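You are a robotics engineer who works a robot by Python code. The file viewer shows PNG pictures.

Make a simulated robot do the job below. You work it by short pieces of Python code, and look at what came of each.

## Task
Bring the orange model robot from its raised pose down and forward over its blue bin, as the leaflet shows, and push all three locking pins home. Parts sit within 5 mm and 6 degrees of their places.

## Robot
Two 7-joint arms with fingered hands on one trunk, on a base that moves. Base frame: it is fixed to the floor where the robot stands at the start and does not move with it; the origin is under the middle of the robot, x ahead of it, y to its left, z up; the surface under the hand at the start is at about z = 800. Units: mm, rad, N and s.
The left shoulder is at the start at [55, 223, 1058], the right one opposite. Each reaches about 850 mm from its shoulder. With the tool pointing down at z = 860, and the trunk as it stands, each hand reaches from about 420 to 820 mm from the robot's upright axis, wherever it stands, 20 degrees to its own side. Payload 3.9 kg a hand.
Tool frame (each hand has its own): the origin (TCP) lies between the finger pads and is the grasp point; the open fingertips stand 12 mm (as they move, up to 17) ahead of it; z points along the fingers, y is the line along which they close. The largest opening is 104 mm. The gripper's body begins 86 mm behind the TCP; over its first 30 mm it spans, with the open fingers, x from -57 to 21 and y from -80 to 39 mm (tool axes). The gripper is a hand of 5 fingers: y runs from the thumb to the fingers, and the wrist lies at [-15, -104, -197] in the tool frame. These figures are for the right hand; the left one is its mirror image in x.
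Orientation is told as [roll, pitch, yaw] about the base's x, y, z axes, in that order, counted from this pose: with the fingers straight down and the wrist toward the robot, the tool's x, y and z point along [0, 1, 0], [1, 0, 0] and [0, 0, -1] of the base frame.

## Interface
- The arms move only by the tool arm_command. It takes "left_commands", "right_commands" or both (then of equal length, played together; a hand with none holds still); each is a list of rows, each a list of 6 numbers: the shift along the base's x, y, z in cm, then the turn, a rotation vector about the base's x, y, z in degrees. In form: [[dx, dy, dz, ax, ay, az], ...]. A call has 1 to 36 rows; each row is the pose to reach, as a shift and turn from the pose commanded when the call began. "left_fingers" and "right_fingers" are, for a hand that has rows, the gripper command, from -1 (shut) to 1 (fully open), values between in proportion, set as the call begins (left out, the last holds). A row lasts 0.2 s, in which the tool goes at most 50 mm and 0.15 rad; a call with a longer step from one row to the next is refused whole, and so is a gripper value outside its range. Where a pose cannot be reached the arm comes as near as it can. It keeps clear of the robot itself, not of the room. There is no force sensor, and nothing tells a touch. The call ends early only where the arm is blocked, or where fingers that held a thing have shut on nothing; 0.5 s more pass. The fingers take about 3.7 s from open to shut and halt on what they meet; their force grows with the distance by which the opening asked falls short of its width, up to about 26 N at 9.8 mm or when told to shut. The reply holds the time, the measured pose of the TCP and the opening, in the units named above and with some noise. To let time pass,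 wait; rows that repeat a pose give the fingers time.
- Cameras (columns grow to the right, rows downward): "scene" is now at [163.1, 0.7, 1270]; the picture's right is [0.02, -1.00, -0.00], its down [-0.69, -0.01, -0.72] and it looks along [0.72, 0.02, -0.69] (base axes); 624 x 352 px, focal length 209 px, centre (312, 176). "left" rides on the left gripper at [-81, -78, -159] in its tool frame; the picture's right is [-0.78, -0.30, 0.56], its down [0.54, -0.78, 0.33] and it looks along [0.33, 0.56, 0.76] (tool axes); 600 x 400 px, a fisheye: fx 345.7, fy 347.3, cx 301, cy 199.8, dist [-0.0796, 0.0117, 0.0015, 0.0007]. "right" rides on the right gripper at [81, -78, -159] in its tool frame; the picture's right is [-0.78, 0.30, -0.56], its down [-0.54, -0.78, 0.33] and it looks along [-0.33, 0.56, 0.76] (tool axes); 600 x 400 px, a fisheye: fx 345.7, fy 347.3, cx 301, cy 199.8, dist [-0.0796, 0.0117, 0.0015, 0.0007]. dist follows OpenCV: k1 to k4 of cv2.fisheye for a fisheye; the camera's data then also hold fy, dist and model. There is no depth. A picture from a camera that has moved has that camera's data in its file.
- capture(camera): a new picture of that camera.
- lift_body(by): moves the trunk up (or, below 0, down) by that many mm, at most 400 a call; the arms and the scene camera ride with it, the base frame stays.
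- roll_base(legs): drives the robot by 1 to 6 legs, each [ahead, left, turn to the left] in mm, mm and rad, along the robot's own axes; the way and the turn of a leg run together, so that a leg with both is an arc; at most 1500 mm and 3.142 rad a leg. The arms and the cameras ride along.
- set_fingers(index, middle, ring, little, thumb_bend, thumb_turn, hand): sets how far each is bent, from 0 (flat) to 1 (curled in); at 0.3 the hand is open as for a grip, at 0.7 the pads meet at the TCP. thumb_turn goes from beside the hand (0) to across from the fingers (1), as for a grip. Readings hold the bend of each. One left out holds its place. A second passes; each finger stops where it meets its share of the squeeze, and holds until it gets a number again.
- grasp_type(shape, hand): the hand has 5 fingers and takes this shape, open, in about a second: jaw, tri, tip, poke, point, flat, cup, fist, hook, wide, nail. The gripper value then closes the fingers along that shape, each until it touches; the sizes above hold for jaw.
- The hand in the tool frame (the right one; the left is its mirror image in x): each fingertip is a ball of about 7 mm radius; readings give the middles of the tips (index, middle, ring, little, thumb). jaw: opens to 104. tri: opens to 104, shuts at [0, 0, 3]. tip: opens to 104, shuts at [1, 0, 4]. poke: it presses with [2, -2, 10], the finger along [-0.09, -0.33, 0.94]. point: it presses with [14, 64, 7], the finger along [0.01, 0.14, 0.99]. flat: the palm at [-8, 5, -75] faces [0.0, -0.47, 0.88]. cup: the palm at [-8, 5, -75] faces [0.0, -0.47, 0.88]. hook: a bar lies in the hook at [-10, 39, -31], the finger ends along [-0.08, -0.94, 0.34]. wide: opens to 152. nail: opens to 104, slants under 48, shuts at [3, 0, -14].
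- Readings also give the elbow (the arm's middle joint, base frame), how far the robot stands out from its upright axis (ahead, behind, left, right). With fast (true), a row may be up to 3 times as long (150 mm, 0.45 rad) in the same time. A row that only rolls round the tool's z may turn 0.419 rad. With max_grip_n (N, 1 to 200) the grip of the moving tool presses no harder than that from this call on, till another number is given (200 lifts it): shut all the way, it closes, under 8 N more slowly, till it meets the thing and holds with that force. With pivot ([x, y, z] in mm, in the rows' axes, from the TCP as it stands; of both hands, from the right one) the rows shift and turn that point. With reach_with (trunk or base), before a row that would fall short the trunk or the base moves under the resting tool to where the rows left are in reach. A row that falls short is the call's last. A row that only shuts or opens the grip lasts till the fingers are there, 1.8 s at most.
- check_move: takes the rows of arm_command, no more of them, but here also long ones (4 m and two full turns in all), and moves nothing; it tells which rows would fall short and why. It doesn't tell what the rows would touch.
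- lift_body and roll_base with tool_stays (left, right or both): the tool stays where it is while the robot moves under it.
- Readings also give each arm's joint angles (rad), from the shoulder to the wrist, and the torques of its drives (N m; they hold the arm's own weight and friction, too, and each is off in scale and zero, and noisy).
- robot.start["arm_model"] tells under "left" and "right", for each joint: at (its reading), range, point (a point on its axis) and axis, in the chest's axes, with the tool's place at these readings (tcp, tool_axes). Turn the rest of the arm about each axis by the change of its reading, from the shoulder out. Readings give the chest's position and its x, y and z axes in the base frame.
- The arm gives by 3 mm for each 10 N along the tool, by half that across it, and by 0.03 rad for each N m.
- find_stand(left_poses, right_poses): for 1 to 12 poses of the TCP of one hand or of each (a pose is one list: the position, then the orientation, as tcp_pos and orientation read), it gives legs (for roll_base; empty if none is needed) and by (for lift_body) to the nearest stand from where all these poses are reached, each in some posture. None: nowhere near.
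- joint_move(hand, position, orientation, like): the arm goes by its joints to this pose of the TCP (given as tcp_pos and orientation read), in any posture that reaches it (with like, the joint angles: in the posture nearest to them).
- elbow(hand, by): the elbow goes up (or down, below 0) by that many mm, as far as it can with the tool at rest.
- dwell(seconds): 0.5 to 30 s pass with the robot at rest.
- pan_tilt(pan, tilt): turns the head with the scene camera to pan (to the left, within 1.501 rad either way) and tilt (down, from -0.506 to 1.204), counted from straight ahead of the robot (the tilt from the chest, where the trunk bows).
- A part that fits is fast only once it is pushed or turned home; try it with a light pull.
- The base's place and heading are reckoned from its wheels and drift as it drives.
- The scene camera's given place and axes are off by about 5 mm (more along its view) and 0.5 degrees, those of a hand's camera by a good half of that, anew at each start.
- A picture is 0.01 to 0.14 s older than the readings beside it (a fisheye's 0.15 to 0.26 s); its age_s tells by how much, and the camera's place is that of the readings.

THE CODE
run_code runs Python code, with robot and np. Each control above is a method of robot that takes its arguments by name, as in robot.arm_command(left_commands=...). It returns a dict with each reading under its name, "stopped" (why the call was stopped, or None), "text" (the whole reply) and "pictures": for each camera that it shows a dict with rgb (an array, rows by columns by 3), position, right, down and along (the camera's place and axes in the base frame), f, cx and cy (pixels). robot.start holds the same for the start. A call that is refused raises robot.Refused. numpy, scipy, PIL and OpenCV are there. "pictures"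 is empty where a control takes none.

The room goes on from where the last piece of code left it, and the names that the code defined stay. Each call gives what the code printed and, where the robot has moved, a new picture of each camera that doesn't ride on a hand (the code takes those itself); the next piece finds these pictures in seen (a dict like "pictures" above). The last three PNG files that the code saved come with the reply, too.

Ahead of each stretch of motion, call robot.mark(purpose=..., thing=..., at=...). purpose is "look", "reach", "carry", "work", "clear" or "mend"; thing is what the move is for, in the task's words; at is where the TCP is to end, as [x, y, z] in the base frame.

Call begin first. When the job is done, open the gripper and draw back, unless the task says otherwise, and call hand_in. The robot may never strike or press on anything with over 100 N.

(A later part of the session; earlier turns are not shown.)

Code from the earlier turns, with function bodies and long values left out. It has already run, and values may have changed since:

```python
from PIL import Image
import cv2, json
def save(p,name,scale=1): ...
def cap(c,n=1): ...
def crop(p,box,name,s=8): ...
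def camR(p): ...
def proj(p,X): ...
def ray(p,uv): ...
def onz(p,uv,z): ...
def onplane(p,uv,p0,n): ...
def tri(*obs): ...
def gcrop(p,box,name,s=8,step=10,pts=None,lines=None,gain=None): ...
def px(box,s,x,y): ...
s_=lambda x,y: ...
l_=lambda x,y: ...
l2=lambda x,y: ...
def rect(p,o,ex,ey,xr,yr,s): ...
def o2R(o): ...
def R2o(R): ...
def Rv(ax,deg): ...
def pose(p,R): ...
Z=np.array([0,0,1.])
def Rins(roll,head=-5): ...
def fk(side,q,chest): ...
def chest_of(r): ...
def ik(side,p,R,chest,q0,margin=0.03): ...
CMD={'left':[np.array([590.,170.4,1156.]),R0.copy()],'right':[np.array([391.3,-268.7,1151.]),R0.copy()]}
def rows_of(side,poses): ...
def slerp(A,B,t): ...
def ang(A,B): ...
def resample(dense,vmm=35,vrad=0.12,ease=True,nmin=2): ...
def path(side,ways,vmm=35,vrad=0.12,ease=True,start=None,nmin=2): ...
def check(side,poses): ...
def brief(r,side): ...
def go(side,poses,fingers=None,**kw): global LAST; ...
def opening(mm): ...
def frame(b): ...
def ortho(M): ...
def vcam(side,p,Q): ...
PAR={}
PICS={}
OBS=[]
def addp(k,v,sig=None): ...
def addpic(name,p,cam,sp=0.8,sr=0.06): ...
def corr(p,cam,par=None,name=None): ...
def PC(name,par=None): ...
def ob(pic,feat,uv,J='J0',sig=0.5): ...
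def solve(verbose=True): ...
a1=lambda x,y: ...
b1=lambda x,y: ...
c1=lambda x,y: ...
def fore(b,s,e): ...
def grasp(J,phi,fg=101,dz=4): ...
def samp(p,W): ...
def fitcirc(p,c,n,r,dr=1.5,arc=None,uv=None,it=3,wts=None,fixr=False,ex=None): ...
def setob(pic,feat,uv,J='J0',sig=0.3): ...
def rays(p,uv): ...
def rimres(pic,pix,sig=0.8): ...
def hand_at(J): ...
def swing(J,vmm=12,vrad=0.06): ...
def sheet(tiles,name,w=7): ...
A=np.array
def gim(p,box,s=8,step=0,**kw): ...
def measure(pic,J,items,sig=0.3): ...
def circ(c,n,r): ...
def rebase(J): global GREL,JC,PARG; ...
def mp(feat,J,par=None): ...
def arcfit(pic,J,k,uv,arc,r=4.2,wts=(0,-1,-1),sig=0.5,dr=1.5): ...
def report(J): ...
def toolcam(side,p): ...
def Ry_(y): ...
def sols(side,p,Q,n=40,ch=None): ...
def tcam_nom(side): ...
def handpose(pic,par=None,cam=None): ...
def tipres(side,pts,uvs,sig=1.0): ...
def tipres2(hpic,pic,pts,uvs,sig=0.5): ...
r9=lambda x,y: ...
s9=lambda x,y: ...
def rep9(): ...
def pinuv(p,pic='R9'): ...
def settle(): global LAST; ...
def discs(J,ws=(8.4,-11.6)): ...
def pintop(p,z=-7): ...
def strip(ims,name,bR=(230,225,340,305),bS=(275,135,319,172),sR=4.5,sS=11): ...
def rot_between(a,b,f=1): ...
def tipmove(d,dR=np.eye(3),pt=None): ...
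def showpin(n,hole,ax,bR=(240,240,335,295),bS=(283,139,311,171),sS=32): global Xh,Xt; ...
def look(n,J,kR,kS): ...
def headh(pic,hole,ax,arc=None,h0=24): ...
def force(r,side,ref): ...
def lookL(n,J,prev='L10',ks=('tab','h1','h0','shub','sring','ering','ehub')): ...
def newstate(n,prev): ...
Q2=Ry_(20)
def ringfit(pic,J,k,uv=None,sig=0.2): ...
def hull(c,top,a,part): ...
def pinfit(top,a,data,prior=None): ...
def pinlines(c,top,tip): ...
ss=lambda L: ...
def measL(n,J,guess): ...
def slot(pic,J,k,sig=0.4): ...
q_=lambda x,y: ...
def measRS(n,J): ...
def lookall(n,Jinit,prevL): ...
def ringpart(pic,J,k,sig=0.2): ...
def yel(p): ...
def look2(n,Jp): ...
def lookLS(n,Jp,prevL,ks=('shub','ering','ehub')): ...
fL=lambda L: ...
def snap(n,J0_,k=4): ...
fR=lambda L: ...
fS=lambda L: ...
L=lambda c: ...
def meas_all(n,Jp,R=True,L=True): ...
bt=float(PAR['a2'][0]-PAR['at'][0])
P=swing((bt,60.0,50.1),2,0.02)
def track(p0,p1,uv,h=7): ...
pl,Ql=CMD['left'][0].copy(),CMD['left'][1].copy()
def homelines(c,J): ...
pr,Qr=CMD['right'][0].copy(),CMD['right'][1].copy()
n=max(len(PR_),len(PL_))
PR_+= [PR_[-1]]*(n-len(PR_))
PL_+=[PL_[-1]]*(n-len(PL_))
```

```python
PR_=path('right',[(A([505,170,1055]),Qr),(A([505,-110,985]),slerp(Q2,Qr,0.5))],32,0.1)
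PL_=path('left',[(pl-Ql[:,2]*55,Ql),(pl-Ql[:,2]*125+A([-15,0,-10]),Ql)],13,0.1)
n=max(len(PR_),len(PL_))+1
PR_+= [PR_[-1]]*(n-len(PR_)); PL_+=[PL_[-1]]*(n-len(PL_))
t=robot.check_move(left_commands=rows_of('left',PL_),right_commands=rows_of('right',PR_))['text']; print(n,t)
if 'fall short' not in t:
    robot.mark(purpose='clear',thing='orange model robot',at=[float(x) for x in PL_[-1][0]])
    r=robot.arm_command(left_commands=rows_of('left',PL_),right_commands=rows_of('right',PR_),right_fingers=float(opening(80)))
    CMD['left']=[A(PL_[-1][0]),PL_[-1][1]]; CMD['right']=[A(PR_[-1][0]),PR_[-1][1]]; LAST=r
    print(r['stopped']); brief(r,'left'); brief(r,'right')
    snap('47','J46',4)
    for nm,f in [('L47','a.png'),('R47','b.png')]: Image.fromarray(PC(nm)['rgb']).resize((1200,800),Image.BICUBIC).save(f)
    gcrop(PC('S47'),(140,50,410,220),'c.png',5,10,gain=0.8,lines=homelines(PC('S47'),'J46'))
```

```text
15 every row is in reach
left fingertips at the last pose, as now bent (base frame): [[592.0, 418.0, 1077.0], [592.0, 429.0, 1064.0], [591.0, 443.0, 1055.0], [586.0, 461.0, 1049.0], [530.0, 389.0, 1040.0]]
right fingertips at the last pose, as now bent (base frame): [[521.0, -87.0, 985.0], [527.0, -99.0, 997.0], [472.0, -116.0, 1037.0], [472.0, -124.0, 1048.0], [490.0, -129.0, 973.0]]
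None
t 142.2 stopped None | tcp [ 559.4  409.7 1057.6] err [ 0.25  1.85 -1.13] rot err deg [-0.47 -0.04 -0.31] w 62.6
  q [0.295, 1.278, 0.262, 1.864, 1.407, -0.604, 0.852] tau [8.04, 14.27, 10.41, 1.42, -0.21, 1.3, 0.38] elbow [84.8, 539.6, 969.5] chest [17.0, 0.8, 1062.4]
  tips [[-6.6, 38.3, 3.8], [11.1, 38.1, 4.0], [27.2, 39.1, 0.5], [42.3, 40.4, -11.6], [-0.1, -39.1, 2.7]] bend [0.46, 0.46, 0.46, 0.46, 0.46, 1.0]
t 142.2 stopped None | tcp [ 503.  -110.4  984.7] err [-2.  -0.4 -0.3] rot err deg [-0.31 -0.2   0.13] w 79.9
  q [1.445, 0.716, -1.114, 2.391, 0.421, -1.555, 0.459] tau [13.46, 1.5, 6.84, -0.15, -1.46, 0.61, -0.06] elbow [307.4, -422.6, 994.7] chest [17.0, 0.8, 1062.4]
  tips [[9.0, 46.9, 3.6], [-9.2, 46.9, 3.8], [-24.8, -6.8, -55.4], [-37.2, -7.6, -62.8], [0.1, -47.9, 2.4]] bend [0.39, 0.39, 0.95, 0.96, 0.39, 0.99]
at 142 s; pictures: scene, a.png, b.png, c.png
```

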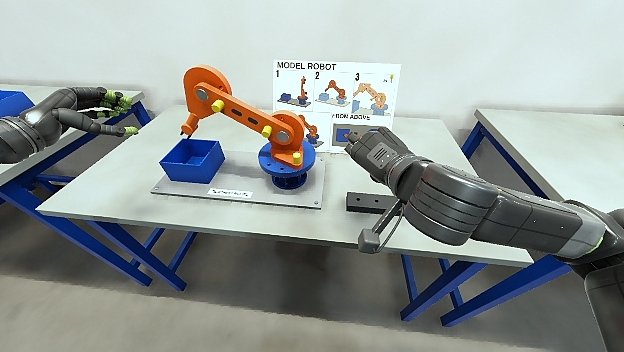

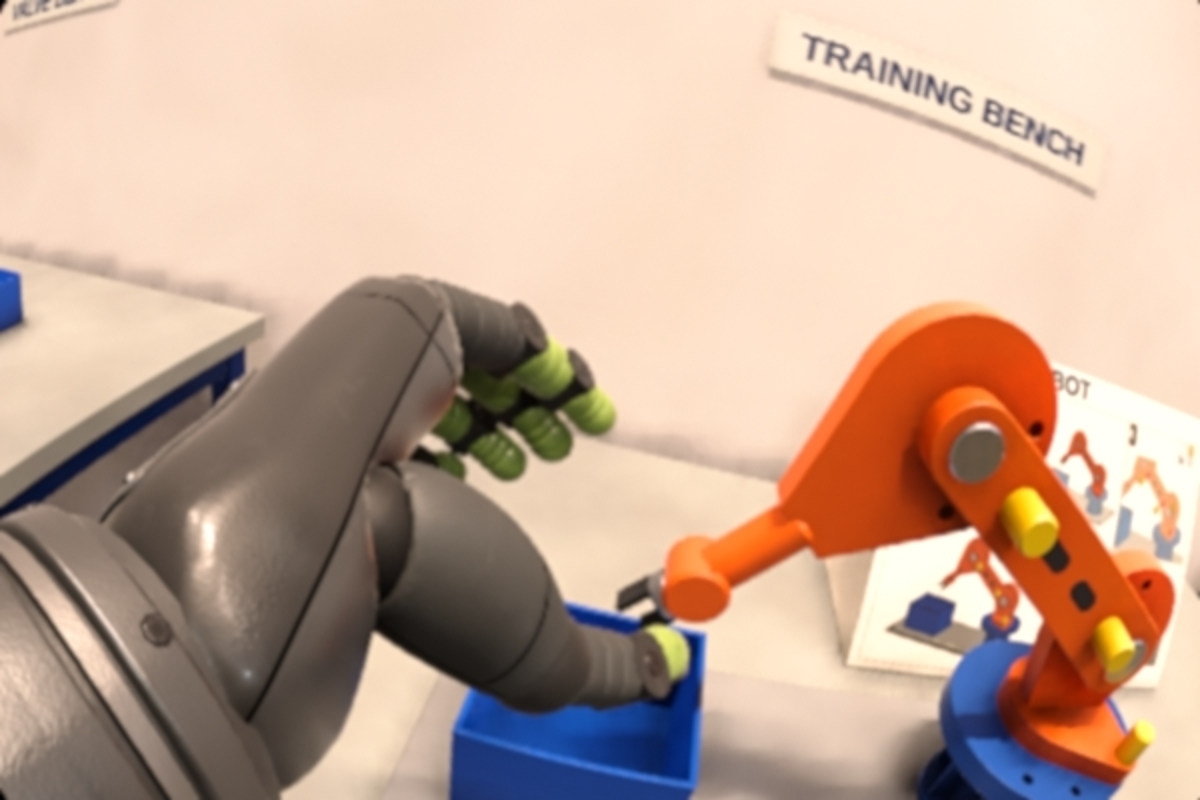

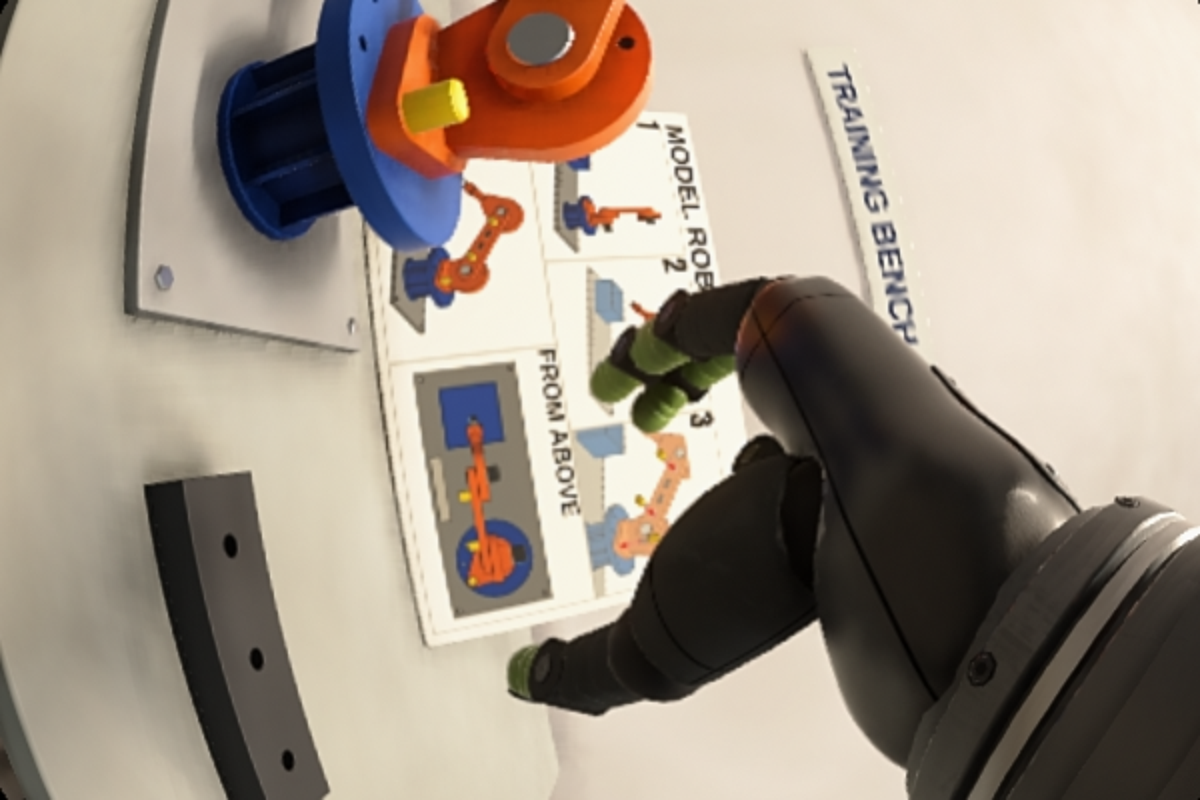

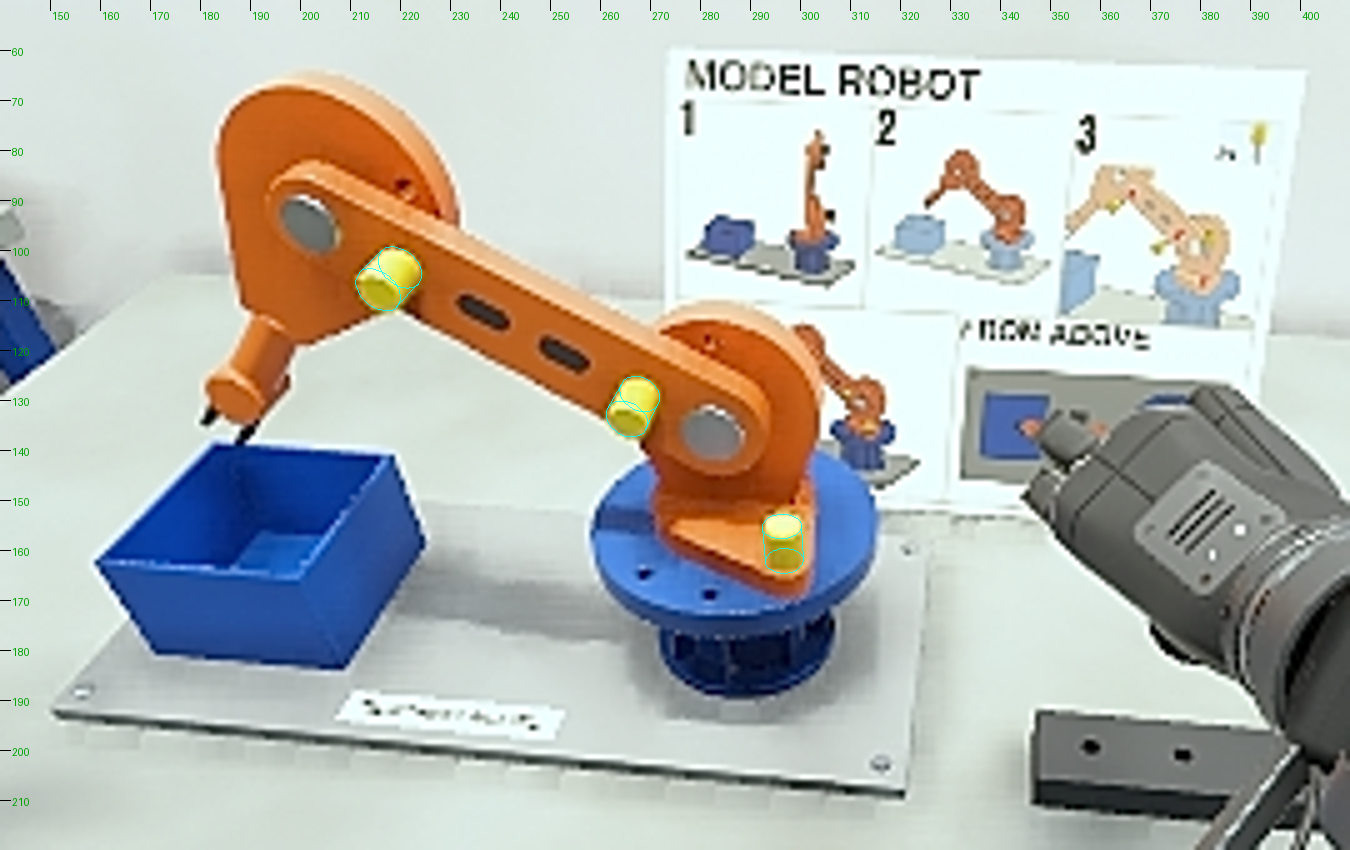

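```python
meas_all('47','J46',R=False)
for k in ['slot1']: slot('L47','J47',k)
measure('R47','J47',[('shub',None)])
measure('S47','J47',[('h1',None),('h0',None)]); measure('L47','J47',[('h0',None),('h1',None)])
solve(False); report('J47')
gcrop(PC('L47'),(470,220,600,400),'a.png',6,10,gain=0.8,lines=homelines(PC('L47'),'J47'))
gcrop(PC('R47'),(170,0,300,100),'b.png',8,10,gain=0.8,lines=homelines(PC('R47'),'J47'))
bt=float(PAR['a2'][0]-PAR['at'][0]); print('wrist off nominal',mp('wrist','J47')-mp('wrist',(bt,60,50)))
```

```text
L47 ehub [488.63 226.77] r 13.33 rms 0.17
L47 e0 [473.69 255.77] r 4.07 rms 0.15
L47 e2 [518.13 214.79] r 3.38 rms 0.07
S47 ehub [201.98  94.95] r 12.97 rms 0.4
S47 shub [282.47 136.82] r 15.87 rms 0.44
R47 shub [270.18  19.23] r 15.95 rms 0.47
S47 h1 [282.03 168.99] r 3.23 rms 0.3
S47 h0 [268.95 164.8 ] r 3.14 rms 0.56
L47 h0 [513.92 389.63] r 3.46 rms 0.1
L47 h1 [537.85 395.56] r 3.4 rms 0.05
cost 245.1 dof 974
J47 [84.92 60.63 50.16] misalign base [0.04] sh 0.63 el [0.48] | from start 70.11041898307509 60.342931851202124 45.65998221578492
{'tab': [574.8, 57.4, 923.4], 'sring': [608.6, 127.9, 1000.6], 'ering': [617.9, 232.5, 1059.7]}
wrist off nominal [-0.1   0.8  -2.17]
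at 142 s; pictures: a.png, b.png
```

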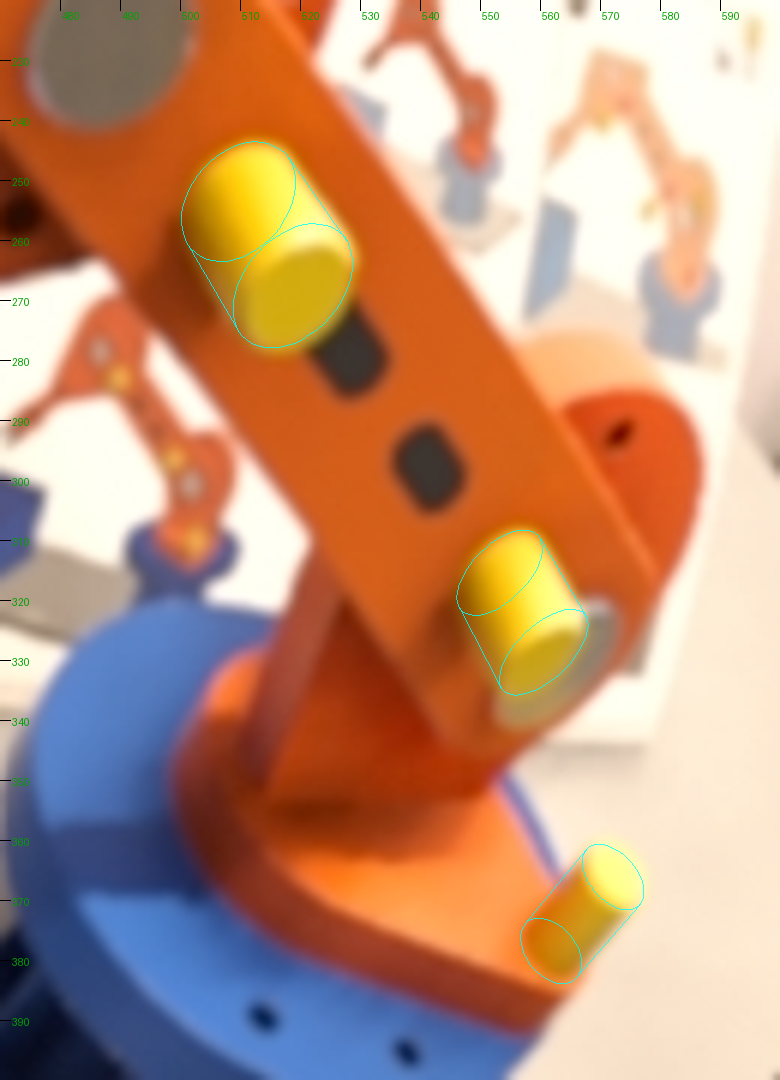

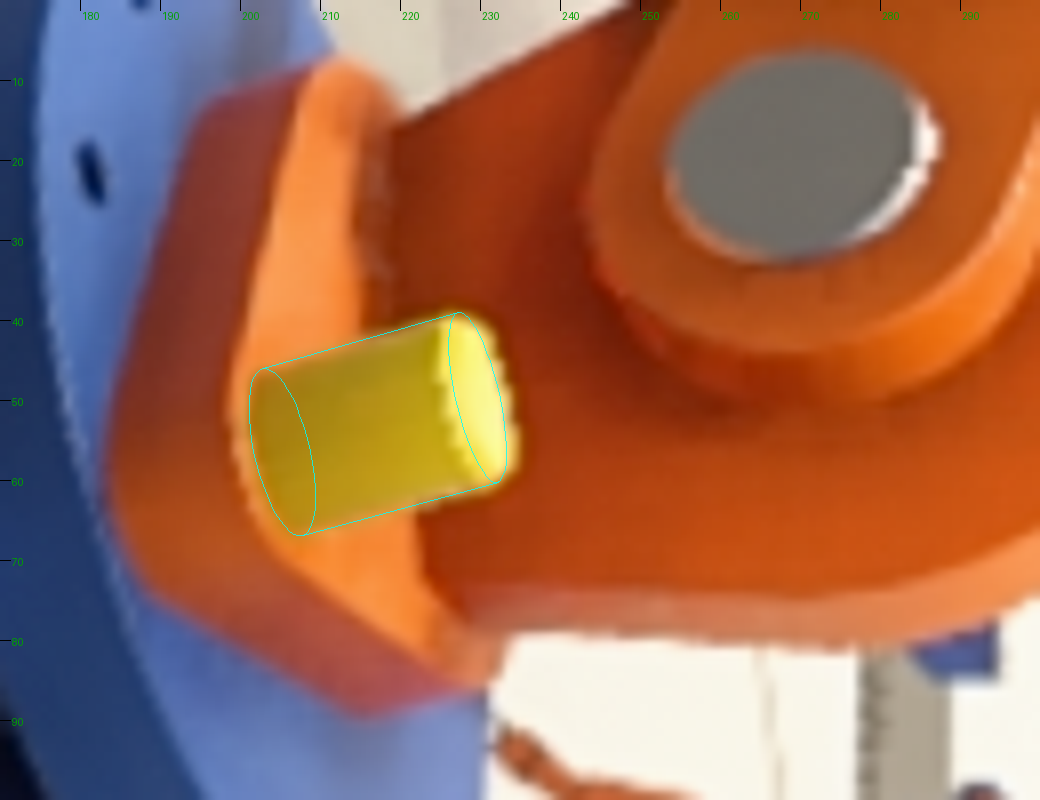

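Request:
hand_in()

```text
Handed in.
```

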